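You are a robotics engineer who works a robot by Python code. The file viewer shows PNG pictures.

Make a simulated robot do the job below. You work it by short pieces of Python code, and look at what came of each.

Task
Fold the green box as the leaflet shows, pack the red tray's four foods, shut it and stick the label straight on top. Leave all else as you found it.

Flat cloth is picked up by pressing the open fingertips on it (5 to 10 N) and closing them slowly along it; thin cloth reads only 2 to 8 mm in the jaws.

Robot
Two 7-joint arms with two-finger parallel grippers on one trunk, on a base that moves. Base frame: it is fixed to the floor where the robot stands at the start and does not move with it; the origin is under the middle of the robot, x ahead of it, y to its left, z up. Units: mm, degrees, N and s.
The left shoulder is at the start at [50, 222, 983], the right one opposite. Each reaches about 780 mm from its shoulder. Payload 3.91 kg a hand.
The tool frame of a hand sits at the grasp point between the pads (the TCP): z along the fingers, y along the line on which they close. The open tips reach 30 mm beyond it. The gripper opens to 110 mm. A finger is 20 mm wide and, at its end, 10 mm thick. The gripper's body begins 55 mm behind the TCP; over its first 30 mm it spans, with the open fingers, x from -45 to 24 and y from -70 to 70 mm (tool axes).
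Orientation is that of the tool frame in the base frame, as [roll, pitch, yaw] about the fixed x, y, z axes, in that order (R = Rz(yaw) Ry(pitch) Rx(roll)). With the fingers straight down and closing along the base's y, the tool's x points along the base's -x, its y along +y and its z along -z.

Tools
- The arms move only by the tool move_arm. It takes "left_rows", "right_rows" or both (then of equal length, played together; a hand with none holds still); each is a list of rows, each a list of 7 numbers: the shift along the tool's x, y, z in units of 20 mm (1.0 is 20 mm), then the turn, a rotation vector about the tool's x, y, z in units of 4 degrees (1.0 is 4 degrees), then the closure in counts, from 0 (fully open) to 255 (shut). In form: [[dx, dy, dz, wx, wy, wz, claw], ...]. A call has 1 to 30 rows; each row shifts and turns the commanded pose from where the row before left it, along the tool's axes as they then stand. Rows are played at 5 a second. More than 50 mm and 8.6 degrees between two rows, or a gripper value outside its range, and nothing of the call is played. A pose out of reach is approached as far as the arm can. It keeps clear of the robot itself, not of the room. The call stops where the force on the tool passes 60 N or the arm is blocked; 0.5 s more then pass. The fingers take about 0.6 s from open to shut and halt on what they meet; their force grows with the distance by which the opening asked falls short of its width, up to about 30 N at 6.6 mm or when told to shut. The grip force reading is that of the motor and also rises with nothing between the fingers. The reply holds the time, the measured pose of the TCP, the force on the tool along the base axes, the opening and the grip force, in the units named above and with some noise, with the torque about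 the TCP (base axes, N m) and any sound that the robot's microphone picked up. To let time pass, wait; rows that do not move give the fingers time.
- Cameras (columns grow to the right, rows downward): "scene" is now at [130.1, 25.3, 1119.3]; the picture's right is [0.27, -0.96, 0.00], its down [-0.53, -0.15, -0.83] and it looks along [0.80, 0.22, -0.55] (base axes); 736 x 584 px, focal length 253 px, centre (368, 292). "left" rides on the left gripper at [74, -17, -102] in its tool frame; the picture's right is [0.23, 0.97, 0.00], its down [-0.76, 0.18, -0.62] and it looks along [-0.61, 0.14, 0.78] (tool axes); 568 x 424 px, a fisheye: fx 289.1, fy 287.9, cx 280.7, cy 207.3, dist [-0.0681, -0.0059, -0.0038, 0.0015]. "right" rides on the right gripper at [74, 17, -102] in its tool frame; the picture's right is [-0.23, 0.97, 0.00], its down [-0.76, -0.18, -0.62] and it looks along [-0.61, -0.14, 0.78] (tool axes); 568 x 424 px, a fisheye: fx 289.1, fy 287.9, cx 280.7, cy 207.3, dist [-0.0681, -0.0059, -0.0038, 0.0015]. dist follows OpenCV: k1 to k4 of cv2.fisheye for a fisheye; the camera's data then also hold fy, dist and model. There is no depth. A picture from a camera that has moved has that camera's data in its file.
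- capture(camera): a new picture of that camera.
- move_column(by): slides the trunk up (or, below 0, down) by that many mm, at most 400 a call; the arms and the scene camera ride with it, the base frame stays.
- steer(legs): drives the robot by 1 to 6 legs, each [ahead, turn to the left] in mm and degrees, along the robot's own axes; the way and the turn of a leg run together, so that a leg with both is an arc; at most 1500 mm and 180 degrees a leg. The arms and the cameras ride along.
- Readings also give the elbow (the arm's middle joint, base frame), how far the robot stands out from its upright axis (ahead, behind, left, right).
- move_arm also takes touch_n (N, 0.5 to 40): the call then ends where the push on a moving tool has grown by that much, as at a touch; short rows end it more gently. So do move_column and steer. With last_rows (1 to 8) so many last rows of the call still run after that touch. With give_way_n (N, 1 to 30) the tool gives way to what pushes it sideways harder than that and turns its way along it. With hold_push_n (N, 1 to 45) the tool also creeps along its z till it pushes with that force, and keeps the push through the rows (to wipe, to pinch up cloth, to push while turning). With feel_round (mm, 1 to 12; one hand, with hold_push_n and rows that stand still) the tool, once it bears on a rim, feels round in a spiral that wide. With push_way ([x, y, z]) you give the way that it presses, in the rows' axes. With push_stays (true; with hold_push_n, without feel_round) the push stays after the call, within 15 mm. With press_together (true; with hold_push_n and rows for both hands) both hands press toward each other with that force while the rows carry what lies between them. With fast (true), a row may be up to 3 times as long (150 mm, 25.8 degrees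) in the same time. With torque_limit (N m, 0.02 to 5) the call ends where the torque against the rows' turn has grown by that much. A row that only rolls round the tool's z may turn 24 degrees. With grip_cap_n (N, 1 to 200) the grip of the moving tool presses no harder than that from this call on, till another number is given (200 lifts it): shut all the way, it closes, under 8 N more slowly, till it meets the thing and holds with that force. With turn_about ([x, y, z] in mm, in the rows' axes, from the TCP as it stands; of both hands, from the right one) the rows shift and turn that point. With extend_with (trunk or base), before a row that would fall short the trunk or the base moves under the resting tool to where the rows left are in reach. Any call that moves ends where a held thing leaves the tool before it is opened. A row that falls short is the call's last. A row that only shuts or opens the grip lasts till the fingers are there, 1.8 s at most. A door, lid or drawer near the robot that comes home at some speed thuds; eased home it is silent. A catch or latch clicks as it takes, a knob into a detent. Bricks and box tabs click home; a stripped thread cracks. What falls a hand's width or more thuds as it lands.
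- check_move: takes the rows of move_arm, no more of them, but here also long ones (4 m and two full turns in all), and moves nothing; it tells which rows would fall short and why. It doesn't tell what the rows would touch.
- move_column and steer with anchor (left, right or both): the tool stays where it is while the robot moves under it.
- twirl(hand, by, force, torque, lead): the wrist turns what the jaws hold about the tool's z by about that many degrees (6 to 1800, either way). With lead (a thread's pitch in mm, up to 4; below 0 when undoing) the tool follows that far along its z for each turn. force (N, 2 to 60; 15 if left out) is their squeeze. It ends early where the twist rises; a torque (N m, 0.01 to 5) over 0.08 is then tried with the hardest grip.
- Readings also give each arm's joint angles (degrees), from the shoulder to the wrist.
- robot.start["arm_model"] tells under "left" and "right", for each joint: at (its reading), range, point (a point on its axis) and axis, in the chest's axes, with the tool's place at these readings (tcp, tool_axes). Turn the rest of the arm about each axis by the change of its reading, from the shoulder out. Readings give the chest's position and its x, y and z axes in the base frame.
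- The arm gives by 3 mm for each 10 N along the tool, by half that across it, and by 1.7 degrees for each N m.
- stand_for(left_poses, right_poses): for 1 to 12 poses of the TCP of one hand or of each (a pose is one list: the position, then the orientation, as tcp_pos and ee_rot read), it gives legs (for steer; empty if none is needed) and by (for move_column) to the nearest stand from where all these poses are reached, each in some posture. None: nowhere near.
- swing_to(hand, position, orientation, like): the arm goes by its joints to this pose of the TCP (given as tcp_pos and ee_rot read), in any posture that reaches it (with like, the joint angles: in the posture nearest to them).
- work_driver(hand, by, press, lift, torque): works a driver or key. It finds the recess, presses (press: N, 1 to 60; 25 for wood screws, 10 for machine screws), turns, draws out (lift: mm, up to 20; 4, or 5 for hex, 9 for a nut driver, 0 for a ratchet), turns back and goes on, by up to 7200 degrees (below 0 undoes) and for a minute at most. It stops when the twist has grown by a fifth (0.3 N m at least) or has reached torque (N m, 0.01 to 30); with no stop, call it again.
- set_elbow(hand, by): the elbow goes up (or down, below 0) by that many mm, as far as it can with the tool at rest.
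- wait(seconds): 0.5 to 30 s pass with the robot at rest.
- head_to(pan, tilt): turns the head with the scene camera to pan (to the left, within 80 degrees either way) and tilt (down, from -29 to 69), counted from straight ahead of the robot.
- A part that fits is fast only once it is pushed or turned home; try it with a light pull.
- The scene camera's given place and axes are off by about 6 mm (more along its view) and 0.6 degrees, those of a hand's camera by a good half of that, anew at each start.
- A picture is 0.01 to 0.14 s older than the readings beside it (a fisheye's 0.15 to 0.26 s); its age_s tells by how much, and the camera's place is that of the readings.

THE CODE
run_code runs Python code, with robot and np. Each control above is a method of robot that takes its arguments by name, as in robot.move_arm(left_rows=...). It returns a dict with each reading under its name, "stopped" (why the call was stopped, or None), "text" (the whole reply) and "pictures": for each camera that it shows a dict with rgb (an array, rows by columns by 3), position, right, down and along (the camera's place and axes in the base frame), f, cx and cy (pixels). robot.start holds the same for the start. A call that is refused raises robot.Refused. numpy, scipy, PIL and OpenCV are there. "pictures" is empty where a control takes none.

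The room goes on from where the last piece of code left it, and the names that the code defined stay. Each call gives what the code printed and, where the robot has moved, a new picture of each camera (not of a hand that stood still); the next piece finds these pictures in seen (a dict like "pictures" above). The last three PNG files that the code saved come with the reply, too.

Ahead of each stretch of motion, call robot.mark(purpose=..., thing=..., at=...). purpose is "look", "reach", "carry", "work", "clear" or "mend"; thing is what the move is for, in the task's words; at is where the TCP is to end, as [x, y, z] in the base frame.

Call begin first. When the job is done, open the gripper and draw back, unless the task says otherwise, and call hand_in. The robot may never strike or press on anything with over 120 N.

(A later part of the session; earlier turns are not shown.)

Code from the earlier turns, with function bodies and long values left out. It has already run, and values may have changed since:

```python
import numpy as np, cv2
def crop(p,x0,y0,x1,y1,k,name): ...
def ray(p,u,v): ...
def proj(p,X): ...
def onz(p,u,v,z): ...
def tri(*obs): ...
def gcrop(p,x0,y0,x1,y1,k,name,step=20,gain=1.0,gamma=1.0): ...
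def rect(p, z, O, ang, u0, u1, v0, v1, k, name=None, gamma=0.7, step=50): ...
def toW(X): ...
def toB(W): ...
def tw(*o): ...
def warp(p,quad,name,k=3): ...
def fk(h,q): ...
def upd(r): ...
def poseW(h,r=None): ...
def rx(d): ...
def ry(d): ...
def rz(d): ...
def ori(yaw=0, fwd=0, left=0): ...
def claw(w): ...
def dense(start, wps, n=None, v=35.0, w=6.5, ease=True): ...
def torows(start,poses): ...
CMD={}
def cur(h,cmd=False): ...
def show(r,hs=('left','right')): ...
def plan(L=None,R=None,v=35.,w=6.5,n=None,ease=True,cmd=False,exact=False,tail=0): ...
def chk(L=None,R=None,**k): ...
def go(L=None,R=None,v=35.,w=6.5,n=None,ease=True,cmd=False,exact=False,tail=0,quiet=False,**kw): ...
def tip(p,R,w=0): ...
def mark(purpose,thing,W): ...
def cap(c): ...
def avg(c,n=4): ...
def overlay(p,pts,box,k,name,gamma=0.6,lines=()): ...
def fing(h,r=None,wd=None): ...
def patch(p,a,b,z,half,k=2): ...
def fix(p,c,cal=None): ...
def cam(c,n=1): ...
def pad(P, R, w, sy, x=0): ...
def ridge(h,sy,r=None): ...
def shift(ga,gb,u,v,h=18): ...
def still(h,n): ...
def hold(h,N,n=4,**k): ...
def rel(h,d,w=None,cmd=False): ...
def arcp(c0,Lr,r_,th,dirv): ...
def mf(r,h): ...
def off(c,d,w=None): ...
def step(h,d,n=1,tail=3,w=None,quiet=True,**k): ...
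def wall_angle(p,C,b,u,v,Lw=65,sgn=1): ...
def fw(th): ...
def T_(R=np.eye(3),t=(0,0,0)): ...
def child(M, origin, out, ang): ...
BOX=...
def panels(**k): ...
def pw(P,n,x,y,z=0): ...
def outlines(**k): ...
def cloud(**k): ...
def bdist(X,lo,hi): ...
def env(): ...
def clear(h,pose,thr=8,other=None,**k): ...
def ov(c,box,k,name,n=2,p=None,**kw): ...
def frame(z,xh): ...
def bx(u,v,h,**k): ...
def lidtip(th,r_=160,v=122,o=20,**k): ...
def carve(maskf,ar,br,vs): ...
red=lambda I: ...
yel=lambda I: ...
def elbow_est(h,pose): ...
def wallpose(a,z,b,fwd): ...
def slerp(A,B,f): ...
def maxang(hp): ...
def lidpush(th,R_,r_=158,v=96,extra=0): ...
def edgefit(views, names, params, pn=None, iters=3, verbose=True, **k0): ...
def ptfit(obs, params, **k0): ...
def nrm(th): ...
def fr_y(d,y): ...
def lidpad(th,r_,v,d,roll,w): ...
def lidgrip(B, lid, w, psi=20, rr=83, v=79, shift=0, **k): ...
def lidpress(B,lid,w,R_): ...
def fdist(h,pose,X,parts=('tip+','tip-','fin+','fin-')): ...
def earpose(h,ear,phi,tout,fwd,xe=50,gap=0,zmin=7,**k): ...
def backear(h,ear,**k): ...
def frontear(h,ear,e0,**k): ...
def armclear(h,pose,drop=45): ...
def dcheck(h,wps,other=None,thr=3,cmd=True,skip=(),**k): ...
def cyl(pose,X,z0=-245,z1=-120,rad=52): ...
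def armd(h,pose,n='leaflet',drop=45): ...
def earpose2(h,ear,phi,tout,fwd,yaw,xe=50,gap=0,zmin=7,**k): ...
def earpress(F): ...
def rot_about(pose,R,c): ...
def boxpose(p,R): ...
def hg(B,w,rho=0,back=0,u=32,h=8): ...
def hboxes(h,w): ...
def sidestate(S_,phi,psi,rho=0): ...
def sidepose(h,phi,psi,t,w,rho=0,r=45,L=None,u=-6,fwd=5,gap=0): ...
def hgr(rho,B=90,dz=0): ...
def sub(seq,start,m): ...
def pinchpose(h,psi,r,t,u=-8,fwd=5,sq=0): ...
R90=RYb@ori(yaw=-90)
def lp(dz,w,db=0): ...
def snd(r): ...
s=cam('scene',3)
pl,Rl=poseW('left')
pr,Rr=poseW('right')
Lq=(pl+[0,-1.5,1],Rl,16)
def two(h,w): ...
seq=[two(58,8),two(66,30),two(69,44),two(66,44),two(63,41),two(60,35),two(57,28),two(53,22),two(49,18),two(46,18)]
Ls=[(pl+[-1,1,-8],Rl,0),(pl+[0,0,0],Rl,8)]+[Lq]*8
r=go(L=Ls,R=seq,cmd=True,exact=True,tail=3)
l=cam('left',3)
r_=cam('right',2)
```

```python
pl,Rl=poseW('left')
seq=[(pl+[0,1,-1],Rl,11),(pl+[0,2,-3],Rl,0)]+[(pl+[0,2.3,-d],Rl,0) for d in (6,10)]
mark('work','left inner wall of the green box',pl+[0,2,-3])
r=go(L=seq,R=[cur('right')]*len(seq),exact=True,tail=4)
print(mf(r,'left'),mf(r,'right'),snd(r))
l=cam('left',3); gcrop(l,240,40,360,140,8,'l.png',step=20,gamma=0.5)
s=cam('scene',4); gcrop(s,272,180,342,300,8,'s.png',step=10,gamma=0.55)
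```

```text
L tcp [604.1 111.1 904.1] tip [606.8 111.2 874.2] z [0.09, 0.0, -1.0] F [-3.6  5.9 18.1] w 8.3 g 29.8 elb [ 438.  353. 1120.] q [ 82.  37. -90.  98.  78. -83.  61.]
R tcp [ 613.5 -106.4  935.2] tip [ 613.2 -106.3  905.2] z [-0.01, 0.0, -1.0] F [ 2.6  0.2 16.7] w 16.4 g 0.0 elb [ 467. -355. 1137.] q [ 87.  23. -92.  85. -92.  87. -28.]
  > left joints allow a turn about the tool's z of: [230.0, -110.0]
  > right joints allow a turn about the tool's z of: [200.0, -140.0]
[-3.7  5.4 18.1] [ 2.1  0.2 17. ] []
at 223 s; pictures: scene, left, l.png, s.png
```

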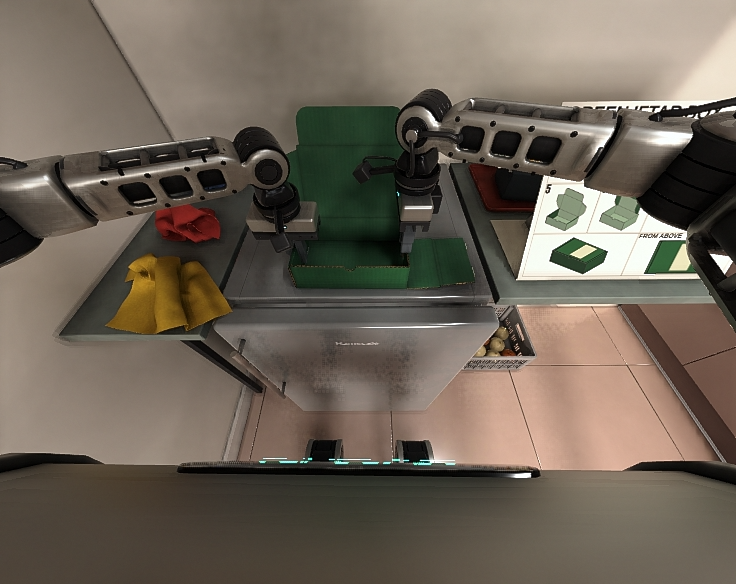

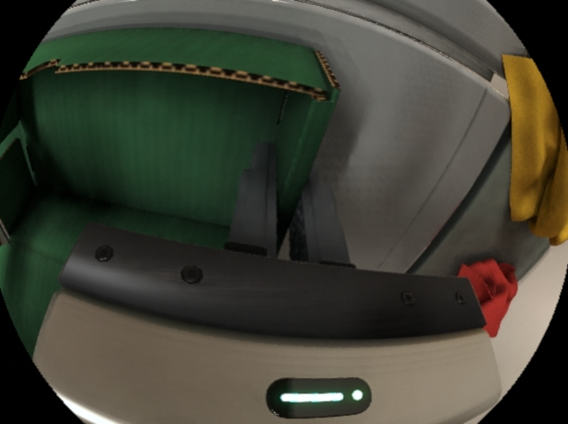

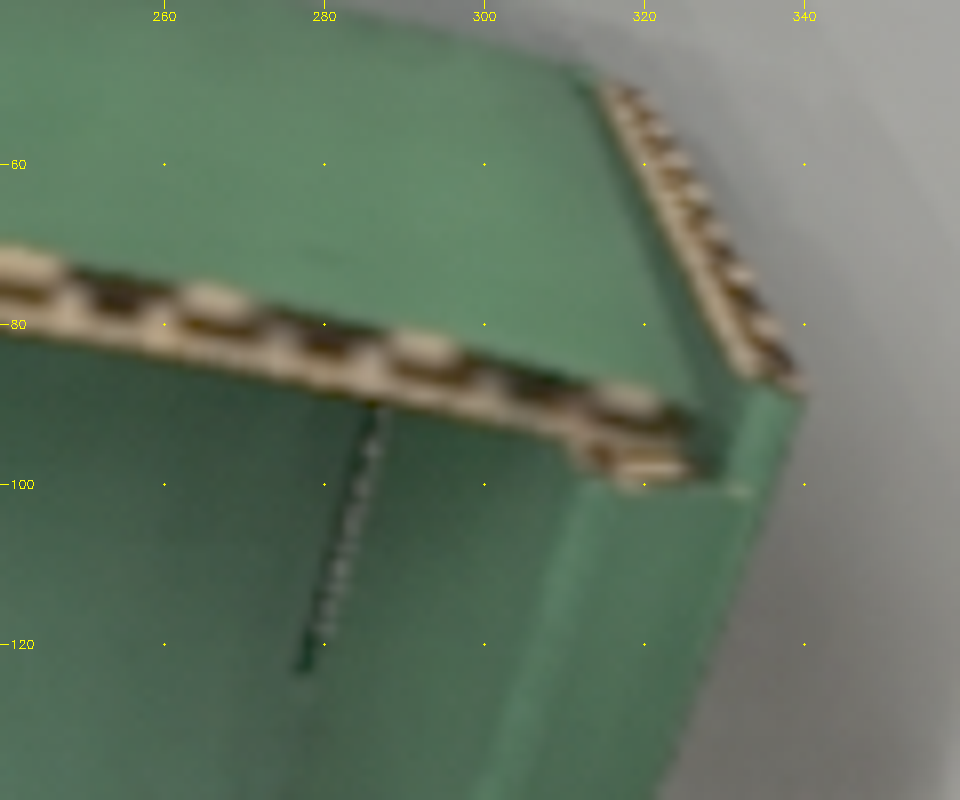

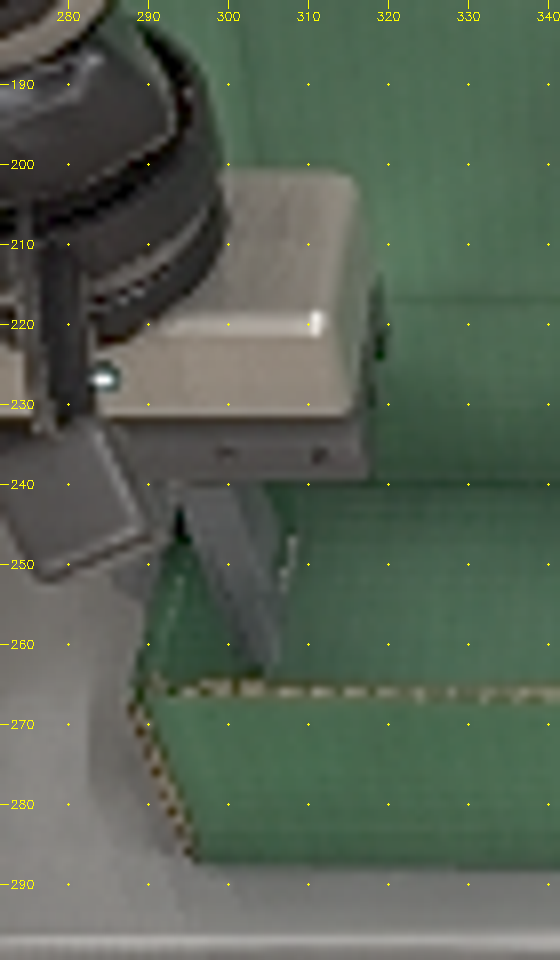

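```python
l=cam('left',8)
BOX['a']=615; BOX['b']=3.5
for s1 in (90,80,70,60):
    P=panels(oL=90,sL=s1,iL=180-s1,F=92)
    pts=[pw(P,'sL',0,67,-1.5),pw(P,'sL',6.5,67,-1.5),pw(P,'iL',0,67,-1.5),pw(P,'oL',66.5,70.5,-1.5),pw(P,'oL',66.5,70.5,1.5),pw(P,'F',65,-109.5,0),pw(P,'F',65,-90,0),pw(P,'iL',64,26,-1.5),pw(P,'oL',0,70.5,0)]
    print(s1,[np.round(proj(l,toB(x)),1).tolist() for x in pts])
gcrop(l,300,75,350,115,20,'l.png',step=5,gamma=0.5)
gcrop(l,265,85,305,135,18,'l2.png',step=5,gamma=0.35)
```

```text
90 [[337.0, 93.6], [315.4, 88.0], [309.8, 85.1], [344.6, 83.0], [334.8, 80.2], [327.1, 88.8], [261.7, 74.3], [280.8, 115.1], [316.3, 43.1]]
80 [[337.9, 93.8], [317.0, 89.5], [310.5, 86.4], [344.6, 83.0], [334.8, 80.2], [327.1, 88.8], [261.7, 74.3], [281.0, 116.0], [316.3, 43.1]]
70 [[338.7, 94.0], [319.2, 91.2], [311.8, 87.9], [344.6, 83.0], [334.8, 80.2], [327.1, 88.8], [261.7, 74.3], [281.5, 117.0], [316.3, 43.1]]
60 [[339.4, 94.1], [322.1, 93.0], [313.8, 89.5], [344.6, 83.0], [334.8, 80.2], [327.1, 88.8], [261.7, 74.3], [282.4, 118.0], [316.3, 43.1]]
at 223 s; pictures: l.png, l2.png
```

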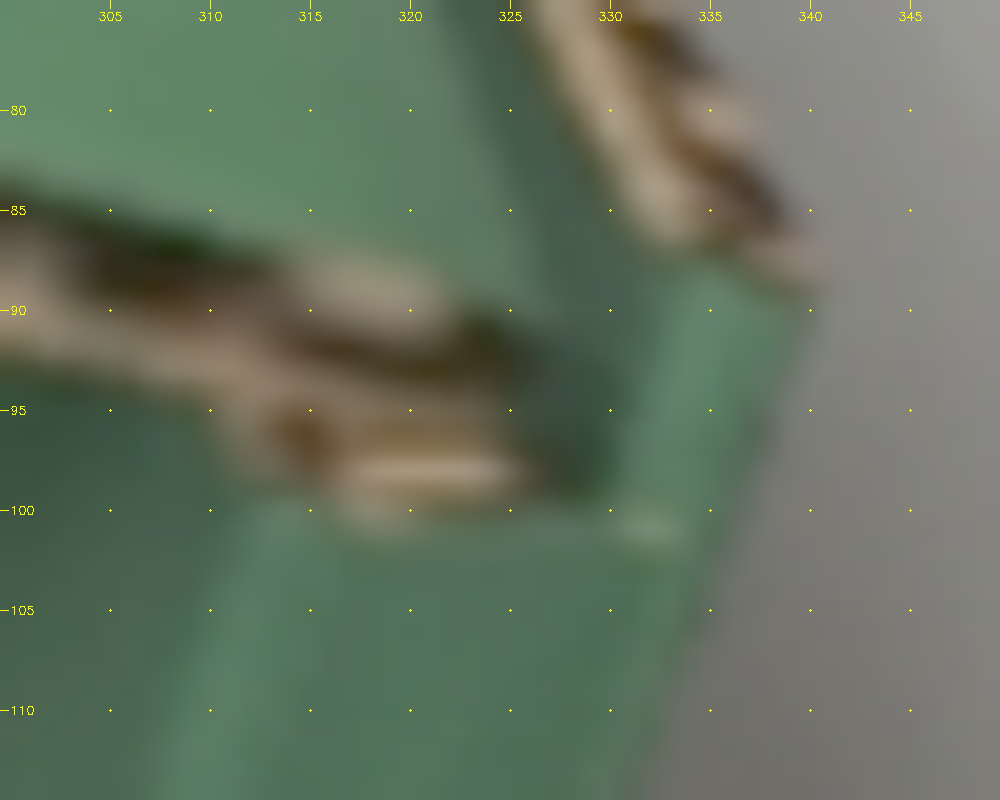

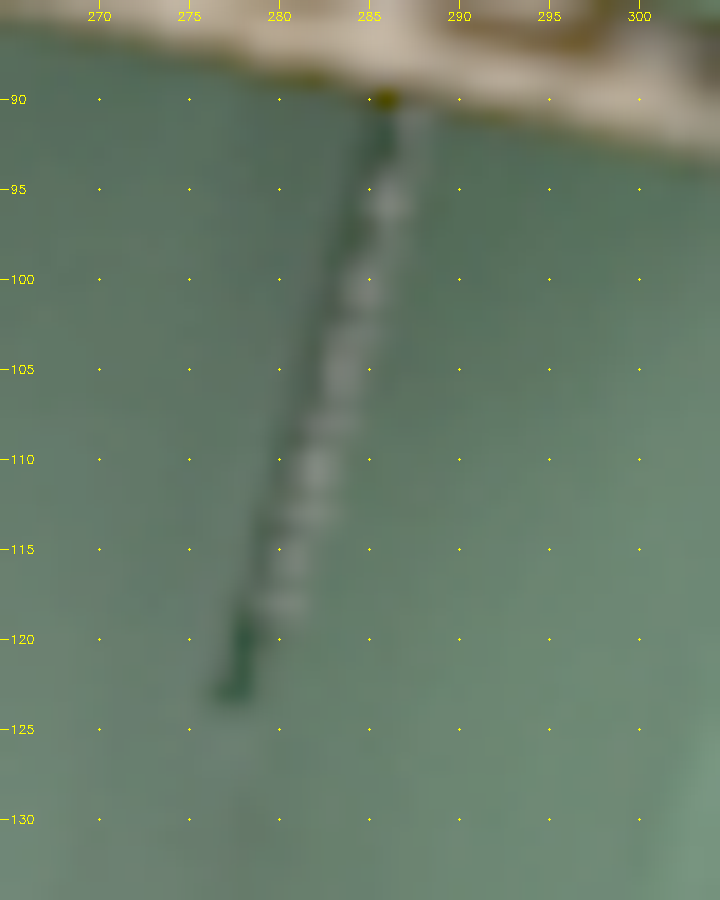

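```python
pl,Rl=poseW('left'); CMD['left']=(pl+[-1,1,-9],Rl,0); pr,Rr=poseW('right'); CMD['right']=(pr-[0,0,9],Rr,18)
RYb=rz(0.3); PALM=tip((615+28,111.3,851+24),RYb@ori(fwd=37),13)
kk={'oL':90,'sL':62,'iL':118,'F':92,'B':85.5,'lid':-20}
print(clear('left',PALM,thr=12,other=cur('right'),**kk),'|',clear('left',off(PALM,[0,0,-12]),thr=12,other=cur('right'),**kk),elbow_est('left',PALM))
wp=[(pl+[0,0,1],Rl,13),tip((622,111.3,877),RYb@ori(fwd=18),13),PALM]
chk(L=wp,cmd=True)
mark('work','left side wall of the green box (press its spine)',off(PALM,[0,0,-8])[0])
r=go(L=wp,R=[cur('right',True)],cmd=True,v=12,w=5,tail=1)
print(mf(r,'left'),mf(r,'right'),snd(r))
l=cam('left',3); gcrop(l,150,60,420,300,3.5,'l.png',step=20,gamma=0.5)
s=cam('scene',4); gcrop(s,242,180,382,320,6,'s.png',step=0,gamma=0.55)
```

```text
fin+/eFL 7; fin-/eFL 9; tip+/eBL 8; tip-/eBL 6; fin+/eBL 8; fin-/eBL 6; tip+/oL 3; fin+/oL 3; body/oL 11; fin+/sL 3; fin-/sL 6; body/sL 8; tip+/iL 9; tip-/iL 6; fin+/iL 9; fin-/iL 6; body/iL 8 | tip+/base 7; tip-/base 6; fin+/eFL 7; fin-/eFL 9; body/eFL 4; tip+/eBL 8; tip-/eBL 7; fin+/eBL 8; fin-/eBL 6; tip+/oL 3; fin+/oL 3; body/oL 0; fin+/sL 3; fin-/sL 6; body/sL -2; tip+/iL 9; tip-/iL 6; fin+/iL 9; fin-/iL 6; body/iL -2; tip+/table 7; tip-/table 7 (array([ 410.,  377., 1100.]), 352)
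check(7): every row is in reach
L tcp [624.6 108.4 900.4] tip [642.6 108.2 876.4] z [0.6, -0.01, -0.8] F [-3.   0.1  1.8] w 14.8 g 4.4 elb [ 411.  376. 1104.] q [ 78.  43. -96. 114.  39. -73.  83.]
R tcp [ 615.1 -106.4  935.5] tip [ 614.9 -106.3  905.5] z [-0.01, 0.0, -1.0] F [ 2.8  0.9 17.2] w 16.4 g 0.1 elb [ 464. -351. 1140.] q [ 87.  23. -92.  85. -92.  87. -28.]
  > left joints allow a turn about the tool's z of: [290.0, -160.0]
  > right joints allow a turn about the tool's z of: [200.0, -140.0]
[-3.   0.1  1.8] [ 2.8  0.9 17.2] []
at 225 s; pictures: scene, left, l.png, s.png
```

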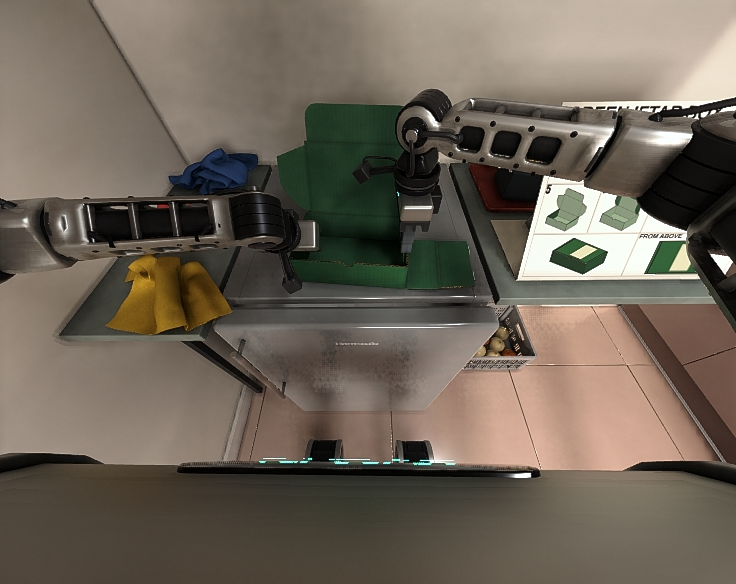

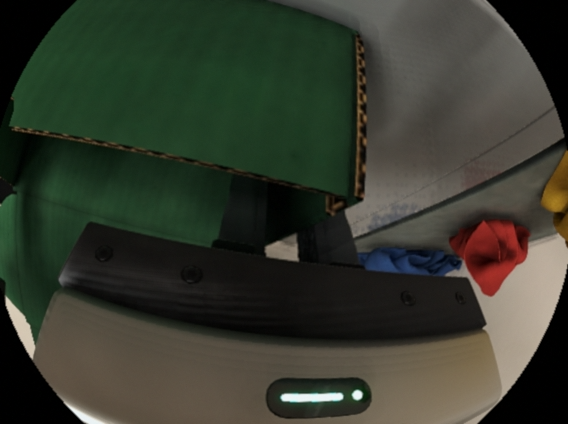

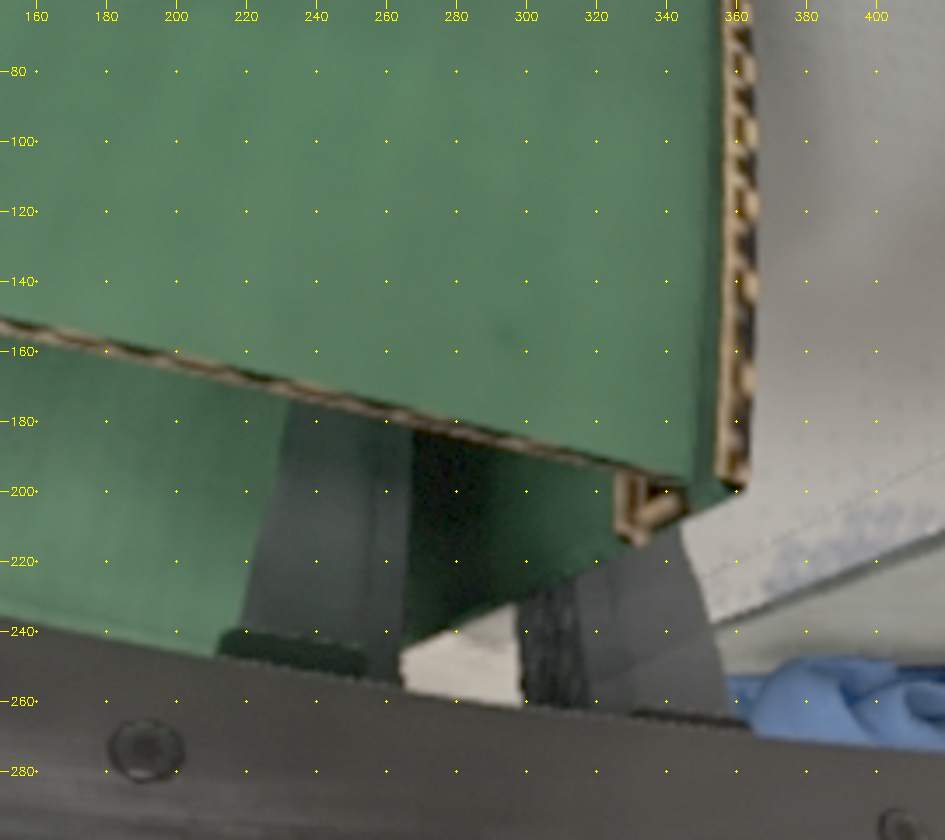

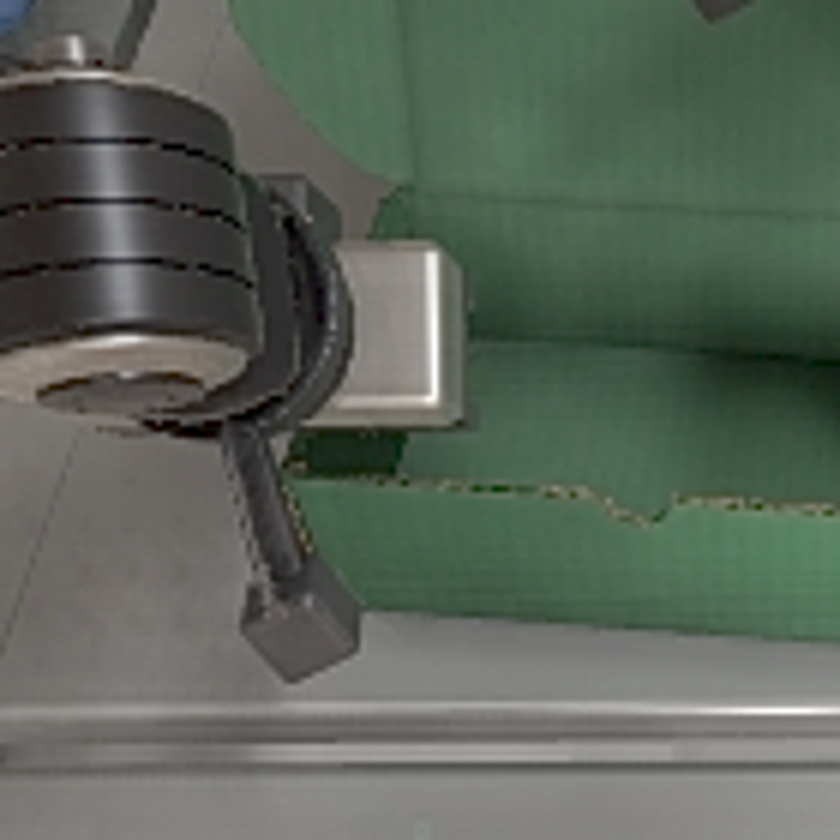

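```python
gcrop(s,280,190,490,300,5,'s.png',step=10,gamma=0.55)
obs=[(s,'F',65,-109.5,290,257.5),(s,'F',65,109.5,408,266.5),(s,'base',-69,-112,406,288),(s,'B',65,109.5,308,211),(l,'oL',66.5,70.5,359,199),(l,'oL',0,70.5,358,36),(l,'F',65,-109.5,347,198),(l,'F',65,-10,14,129),(l,'sL',6.5,67,331,211)]
f=ptfit(obs,['a','b','yaw','F','B','oL','sL'],oL=90,sL=50,iL=120,F=92)
ov('left',(0,0,568,424),1.6,'l.png',p=l,iL=120,**f)
```

```text
{'a': 628.5, 'b': 0.3, 'yaw': -5.2, 'F': 88.7, 'B': 84.7, 'oL': 89.1, 'sL': 87.8} res [-0.2, 1.8, -1.6, 0.6, -2.1, -0.6, -0.4, -0.2, 0.9, 13.0, -0.6, -2.5, 0.6, 4.8, -7.4, 3.2, -1.4, -0.1]
at 225 s; pictures: s.png, l.png
```

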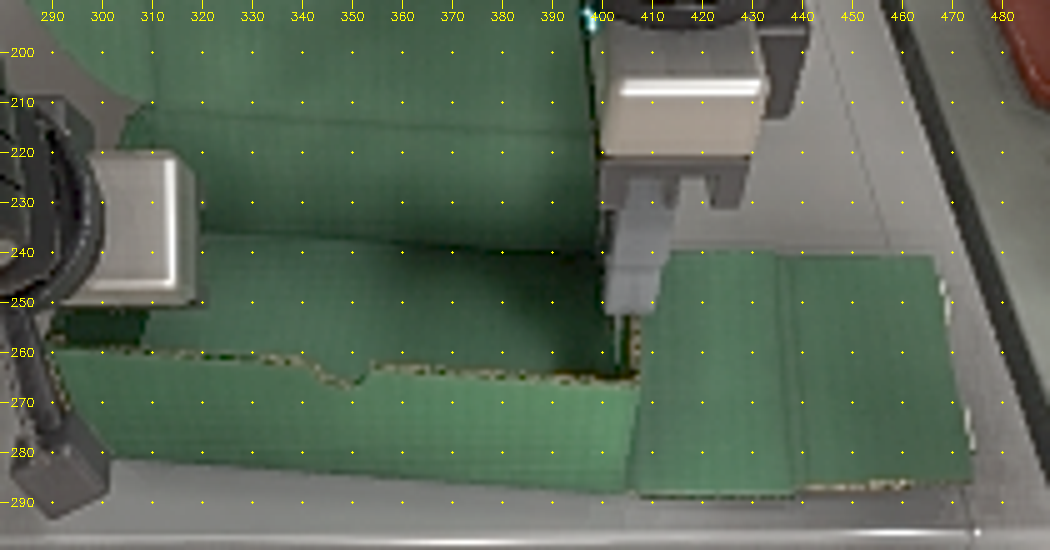

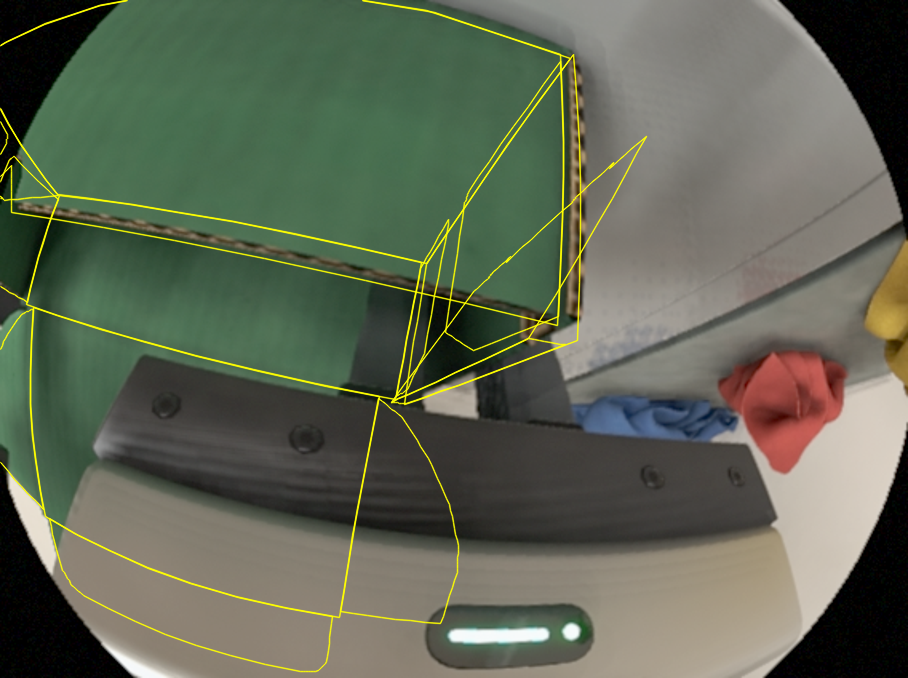

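```python
BOX.update(a=627.5,b=1.0,yaw=-5.0,F=90,B=85,lid=-20)
pl,Rl=poseW('left'); tl=pl+30*Rl[:,2]
Rn=rz(-5)@ori(fwd=35.5)
q1=tip(tl+[3,1.2,-4],Rn,13); q2=tip(tl+[5,2,-7],Rn,0)
r=go(L=[q1],R=[cur('right')],n=3,quiet=True)
r=go(L=[q2],R=[cur('right',True)],cmd=True,n=2,tail=2,grip_cap_n=8)
print(mf(r,'left'),mf(r,'right'),snd(r))
l=cam('left',3); gcrop(l,200,140,400,290,4.5,'l.png',step=20,gamma=0.5)
```

```text
L tcp [629.5 110.9 896.9] tip [647.  109.2 872.6] z [0.58, -0.06, -0.81] F [ 0.3 -3.1  5.6] w 8.7 g 13.9 elb [ 410.  383. 1109.] q [ 79.  44. -97. 113.  41. -67.  76.]
R tcp [ 615.6 -105.2  937.7] tip [ 615.4 -105.1  907.7] z [-0.01, 0.01, -1.0] F [0.2 0.5 5.5] w 17.7 g 0.2 elb [ 465. -353. 1141.] q [ 88.  23. -92.  85. -92.  87. -28.]
  > left joints allow a turn about the tool's z of: [280.0, -170.0]
  > right joints allow a turn about the tool's z of: [200.0, -140.0]
[-1.6 -1.9  5.6] [1.5 0.5 5.2] []
at 227 s; pictures: scene, left, l.png
```

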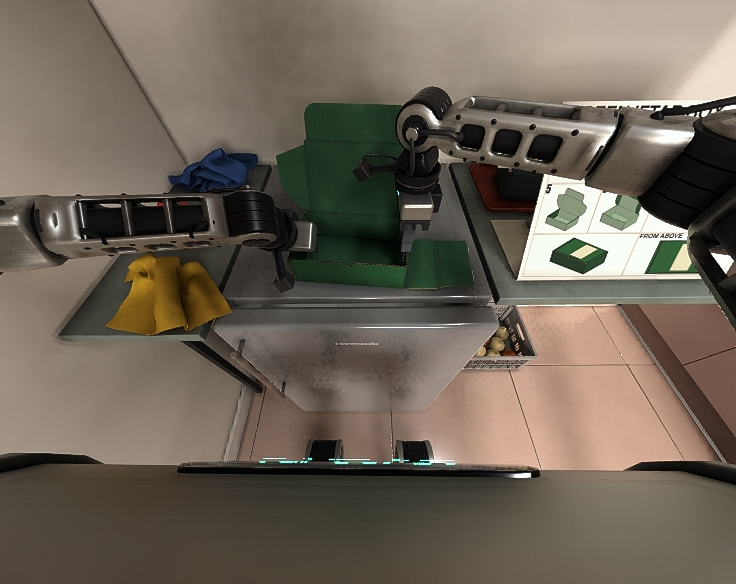

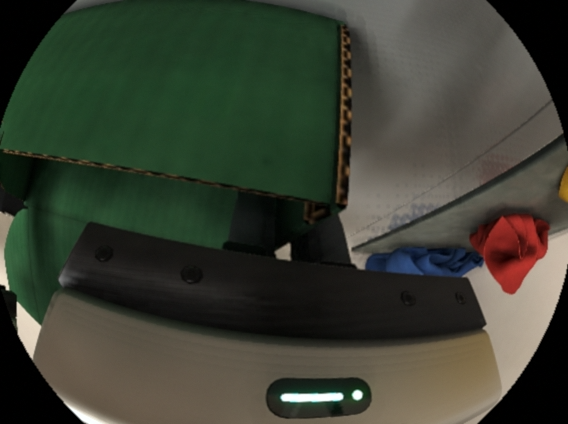

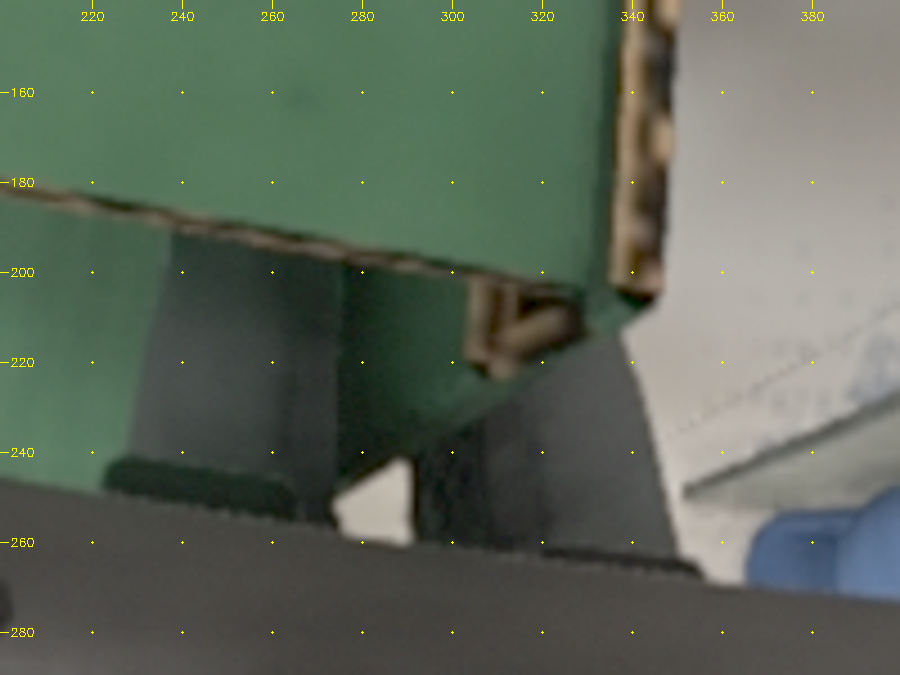

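```python
r=go(L=[off(cur('left'),[0,0,-13],0)],R=[off(cur('right'),[0,0,-5],18)],n=6,tail=3,ease=False)
print(mf(r,'left'),np.round(toW(r['left_moment']),2),mf(r,'right'),snd(r))
l=cam('left',3); gcrop(l,200,140,400,290,4.5,'l.png',step=20,gamma=0.5)
```

```text
L tcp [631.3 111.2 892.3] tip [649.1 109.6 868.2] z [0.59, -0.05, -0.8] F [-1.4  1.  18.8] w 8.8 g 14.3 elb [ 409.  382. 1104.] q [ 78.  44. -98. 113.  39. -67.  77.]
R tcp [ 615.4 -105.3  937.4] tip [ 615.4 -105.2  907.4] z [-0.0, 0.0, -1.0] F [-0.1 -1.  12.4] w 17.8 g 0.0 elb [ 466. -353. 1140.] q [ 87.  23. -92.  85. -92.  87. -28.]
  > left joints allow a turn about the tool's z of: [280.0, -160.0]
  > right joints allow a turn about the tool's z of: [200.0, -140.0]
[-2.5  0.7 18.8] [ 0.2 -0.1  0.1] [ 0.9 -0.5 11.9] []
at 229 s; pictures: scene, left, l.png
```

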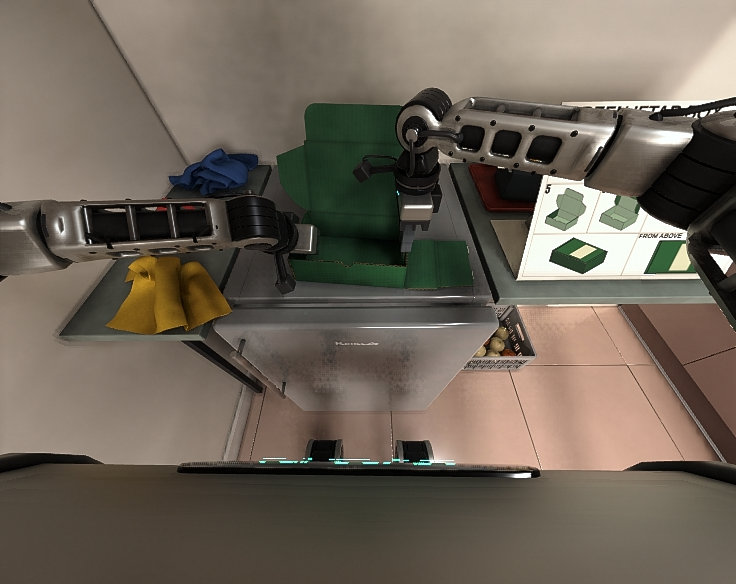

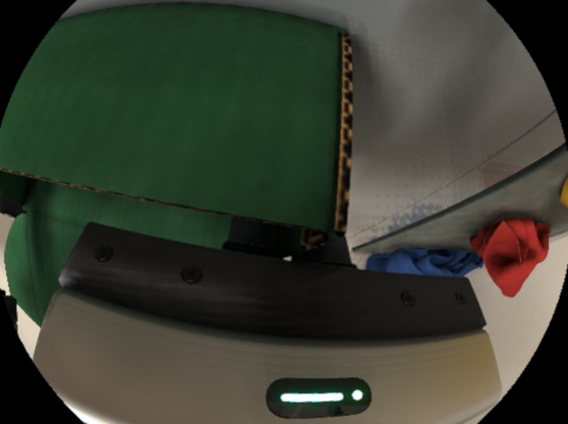

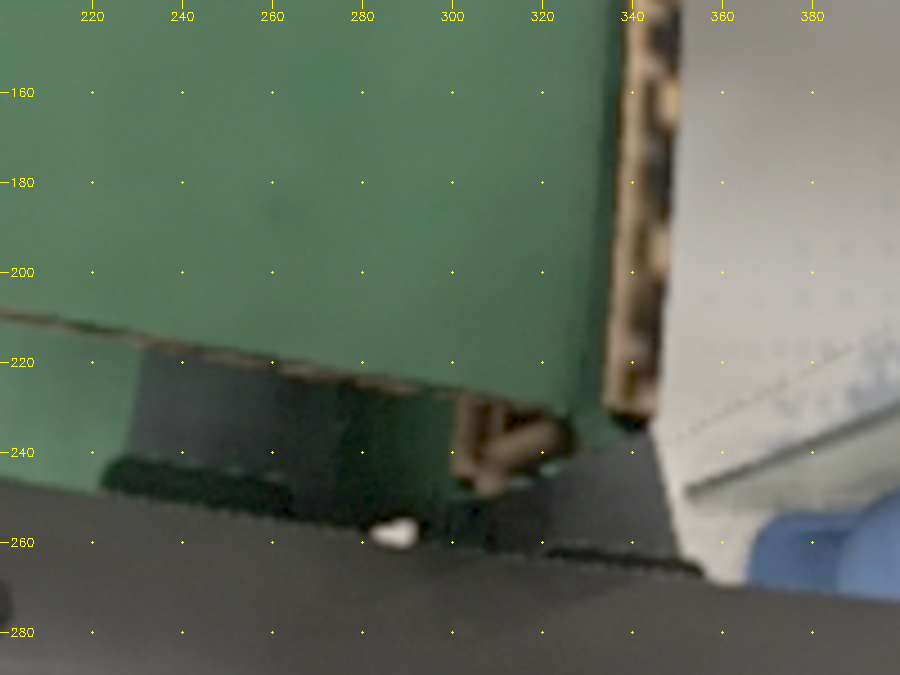

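```python
r=go(L=[off(cur('left'),[0,0,-14],0)],R=[cur('right')],n=7,tail=3,ease=False)
print(mf(r,'left'),np.round(toW(r['left_moment']),2),mf(r,'right'),snd(r))
l=cam('left',3); gcrop(l,200,140,400,290,4.5,'l.png',step=20,gamma=0.5)
```

```text
L tcp [630.7 111.2 886.4] tip [648.2 109.5 862.1] z [0.58, -0.05, -0.81] F [-3.2  3.2 36.9] w 8.8 g 14.8 elb [ 410.  381. 1102.] q [ 77.  44. -97. 112.  40. -66.  76.]
R tcp [ 615.4 -105.7  935.9] tip [ 615.5 -105.4  905.9] z [0.0, 0.01, -1.0] F [ 2.6  0.  10.7] w 17.3 g 0.2 elb [ 468. -351. 1142.] q [ 87.  23. -92.  85. -92.  87. -28.]
  > left joints allow a turn about the tool's z of: [280.0, -160.0]
  > right joints allow a turn about the tool's z of: [200.0, -140.0]
[-2.4  3.4 37.3] [0.1 0.8 0.1] [ 3.1 -0.3  9.3] []
at 231 s; pictures: scene, left, l.png
```

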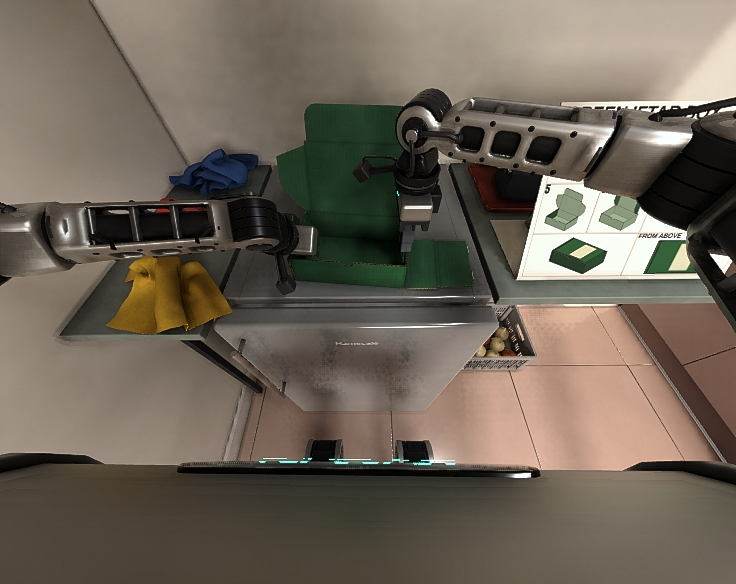

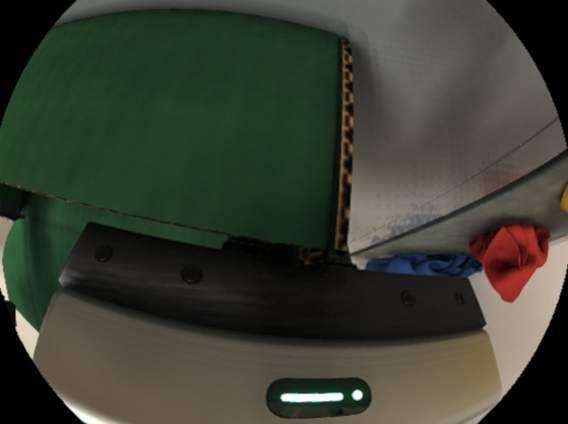

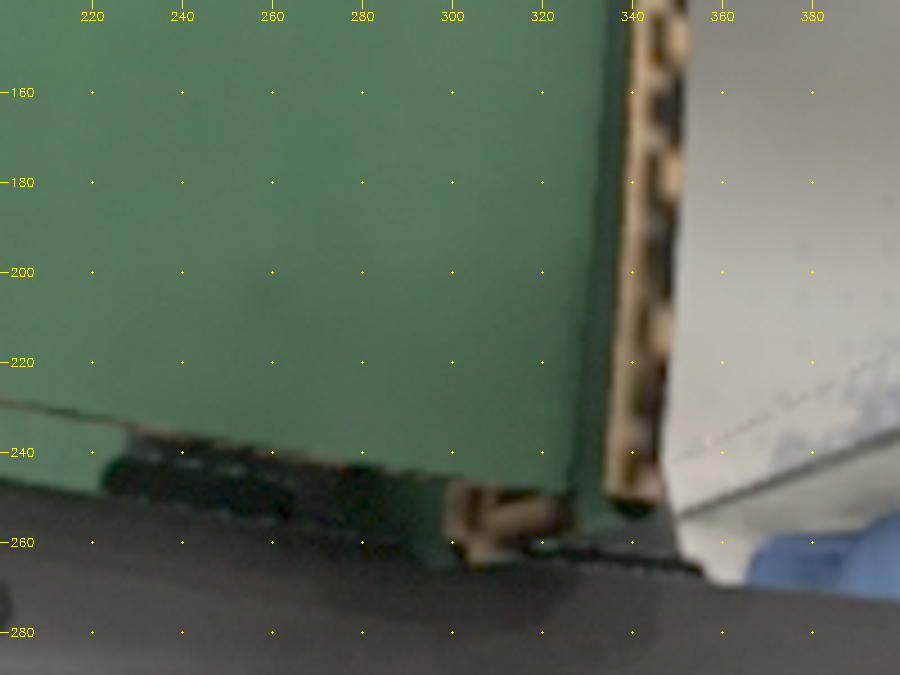

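```python
r=go(L=[off(cur('left'),[0,0,-2],12)],R=[cur('right')],n=2,tail=3,ease=False)
print(mf(r,'left'),np.round(toW(r['left_moment']),2),mf(r,'right'),snd(r))
l=cam('left',3); gcrop(l,200,140,400,290,4.5,'l.png',step=20,gamma=0.5)
```

```text
L tcp [630.9 110.6 883. ] tip [647.5 108.7 858.1] z [0.55, -0.06, -0.83] F [ 1.   2.4 37.8] w 11.9 g 0.0 elb [ 409.  378. 1099.] q [ 77.  44. -96. 111.  43. -66.  74.]
R tcp [ 615.4 -105.5  935.8] tip [ 615.5 -105.2  905.8] z [0.0, 0.01, -1.0] F [1.6 0.6 9.9] w 17.3 g 0.0 elb [ 468. -351. 1142.] q [ 87.  23. -92.  85. -92.  87. -28.]
  > left joints allow a turn about the tool's z of: [280.0, -160.0]
  > right joints allow a turn about the tool's z of: [200.0, -140.0]
[ 0.9  2.1 38.7] [ 0.1  2.  -0.1] [2.4 0.1 9.9] []
at 233 s; pictures: scene, left, l.png
```

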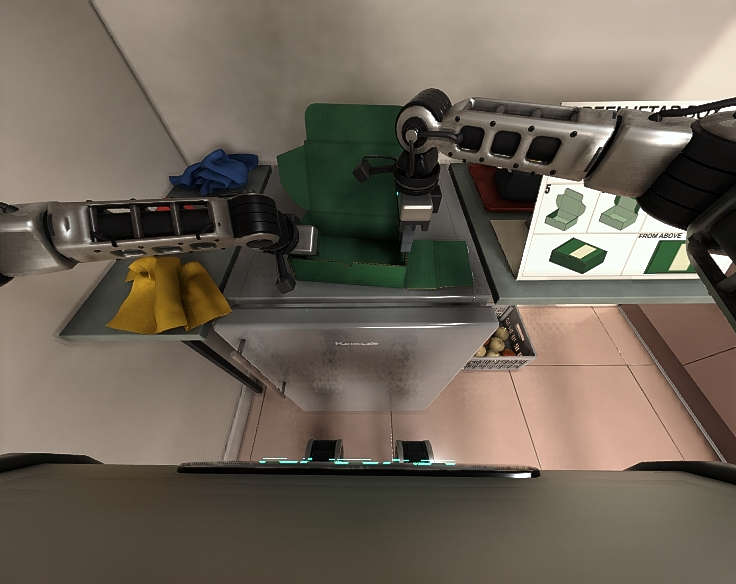

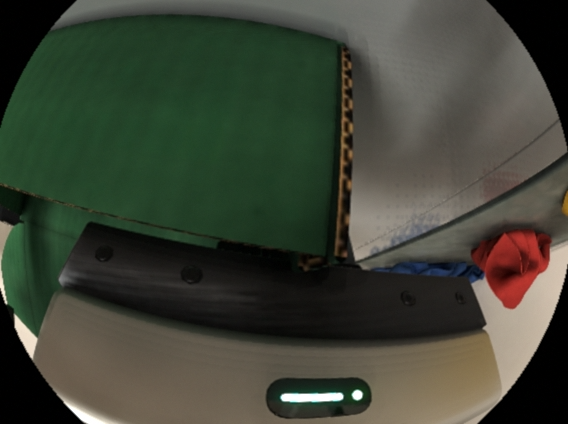

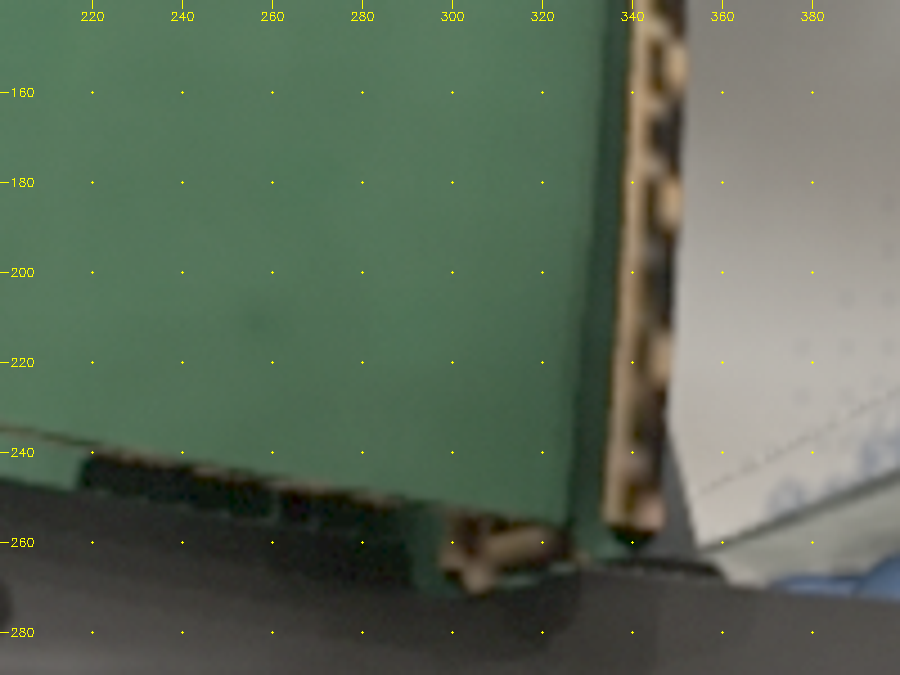

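```python
c=cur('left'); edge=c[0]+c[1]@np.array([24,0,-55]); ax=rz(-5)
q=off(rot_about(c,ax@ry(-4)@ax.T,edge),[0,0,-3],12)
r=go(L=[q],R=[cur('right')],n=3,ease=False,quiet=True); print(mf(r,'left'),r['stopped'])
r=go(L=[off(cur('left'),[0,0.5,0],0)],R=[cur('right')],n=1,tail=5,ease=False,grip_cap_n=6)
print(mf(r,'left'),np.round(toW(r['left_moment']),2),mf(r,'right'),snd(r))
l=cam('left',3); gcrop(l,200,140,400,290,4.5,'l.png',step=20,gamma=0.5)
```

```text
[ 0.4  4.3 41.6] None
L tcp [632.6 110.  885.8] tip [650.8 108.  862. ] z [0.61, -0.07, -0.79] F [-0.   1.4 40. ] w 9.8 g 5.7 elb [ 410.  383. 1096.] q [ 76.  44. -96. 112.  37. -65.  76.]
R tcp [ 615.  -105.7  935.9] tip [ 615.1 -105.4  905.9] z [0.0, 0.01, -1.0] F [2.4 0.5 8.5] w 17.3 g 0.0 elb [ 468. -351. 1142.] q [ 87.  23. -92.  85. -92.  87. -28.]
  > left joints allow a turn about the tool's z of: [290.0, -160.0]
  > right joints allow a turn about the tool's z of: [200.0, -140.0]
[ 0.1  1.7 40.6] [0.2 2.2 0.1] [2.  0.2 9.2] []
at 236 s; pictures: scene, left, l.png
```

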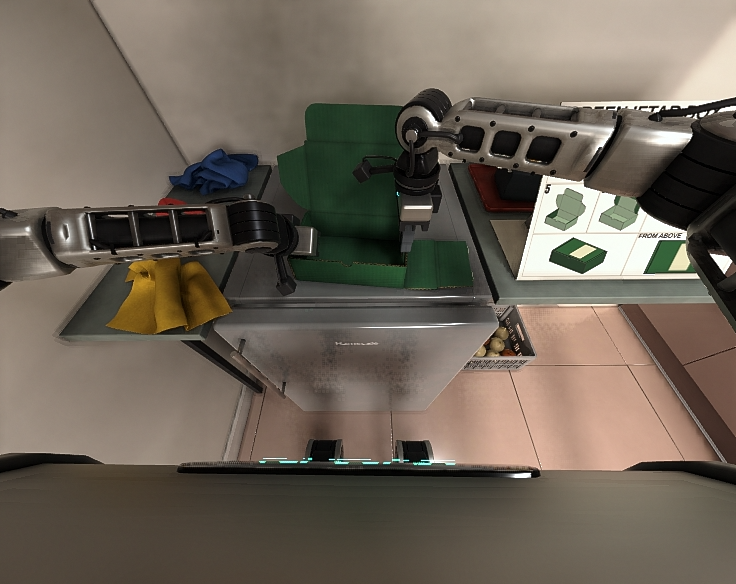

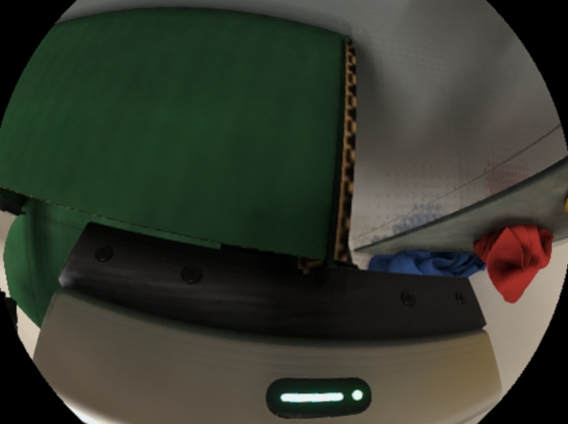

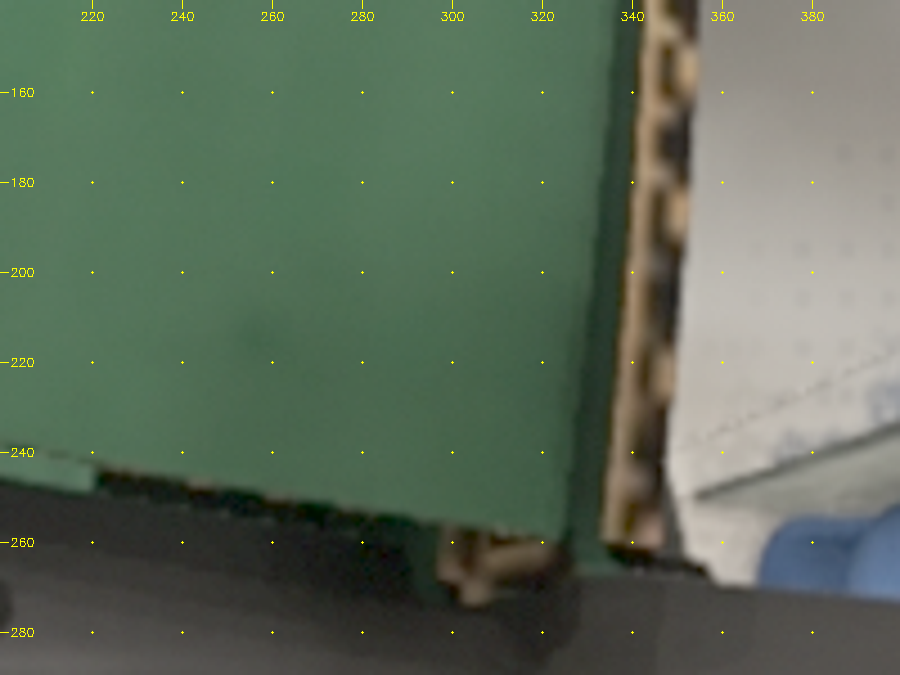

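```python
r=go(L=[off(cur('left'),[0,0,0],0)],R=[cur('right')],n=1,tail=4,ease=False,grip_cap_n=200)
print(mf(r,'left'),np.round(toW(r['left_moment']),2),mf(r,'right'),snd(r))
l=cam('left',3); gcrop(l,200,140,400,290,4.5,'l.png',step=20,gamma=0.5)
```

```text
L tcp [632.7 110.3 885.8] tip [650.8 108.5 862. ] z [0.61, -0.06, -0.79] F [-0.7  3.4 40.7] w 8.8 g 28.3 elb [ 410.  383. 1096.] q [ 76.  44. -96. 112.  37. -66.  76.]
R tcp [ 615.  -105.7  935.9] tip [ 615.1 -105.4  905.9] z [0.0, 0.01, -1.0] F [2.1 0.7 9.4] w 17.3 g 0.1 elb [ 468. -351. 1142.] q [ 87.  23. -92.  85. -92.  87. -28.]
  > left joints allow a turn about the tool's z of: [290.0, -160.0]
  > right joints allow a turn about the tool's z of: [200.0, -140.0]
[ 0.2  2.5 40.6] [ 0.2  2.1 -0.1] [ 1.5 -0.2  9.3] []
at 237 s; pictures: scene, l.png
```

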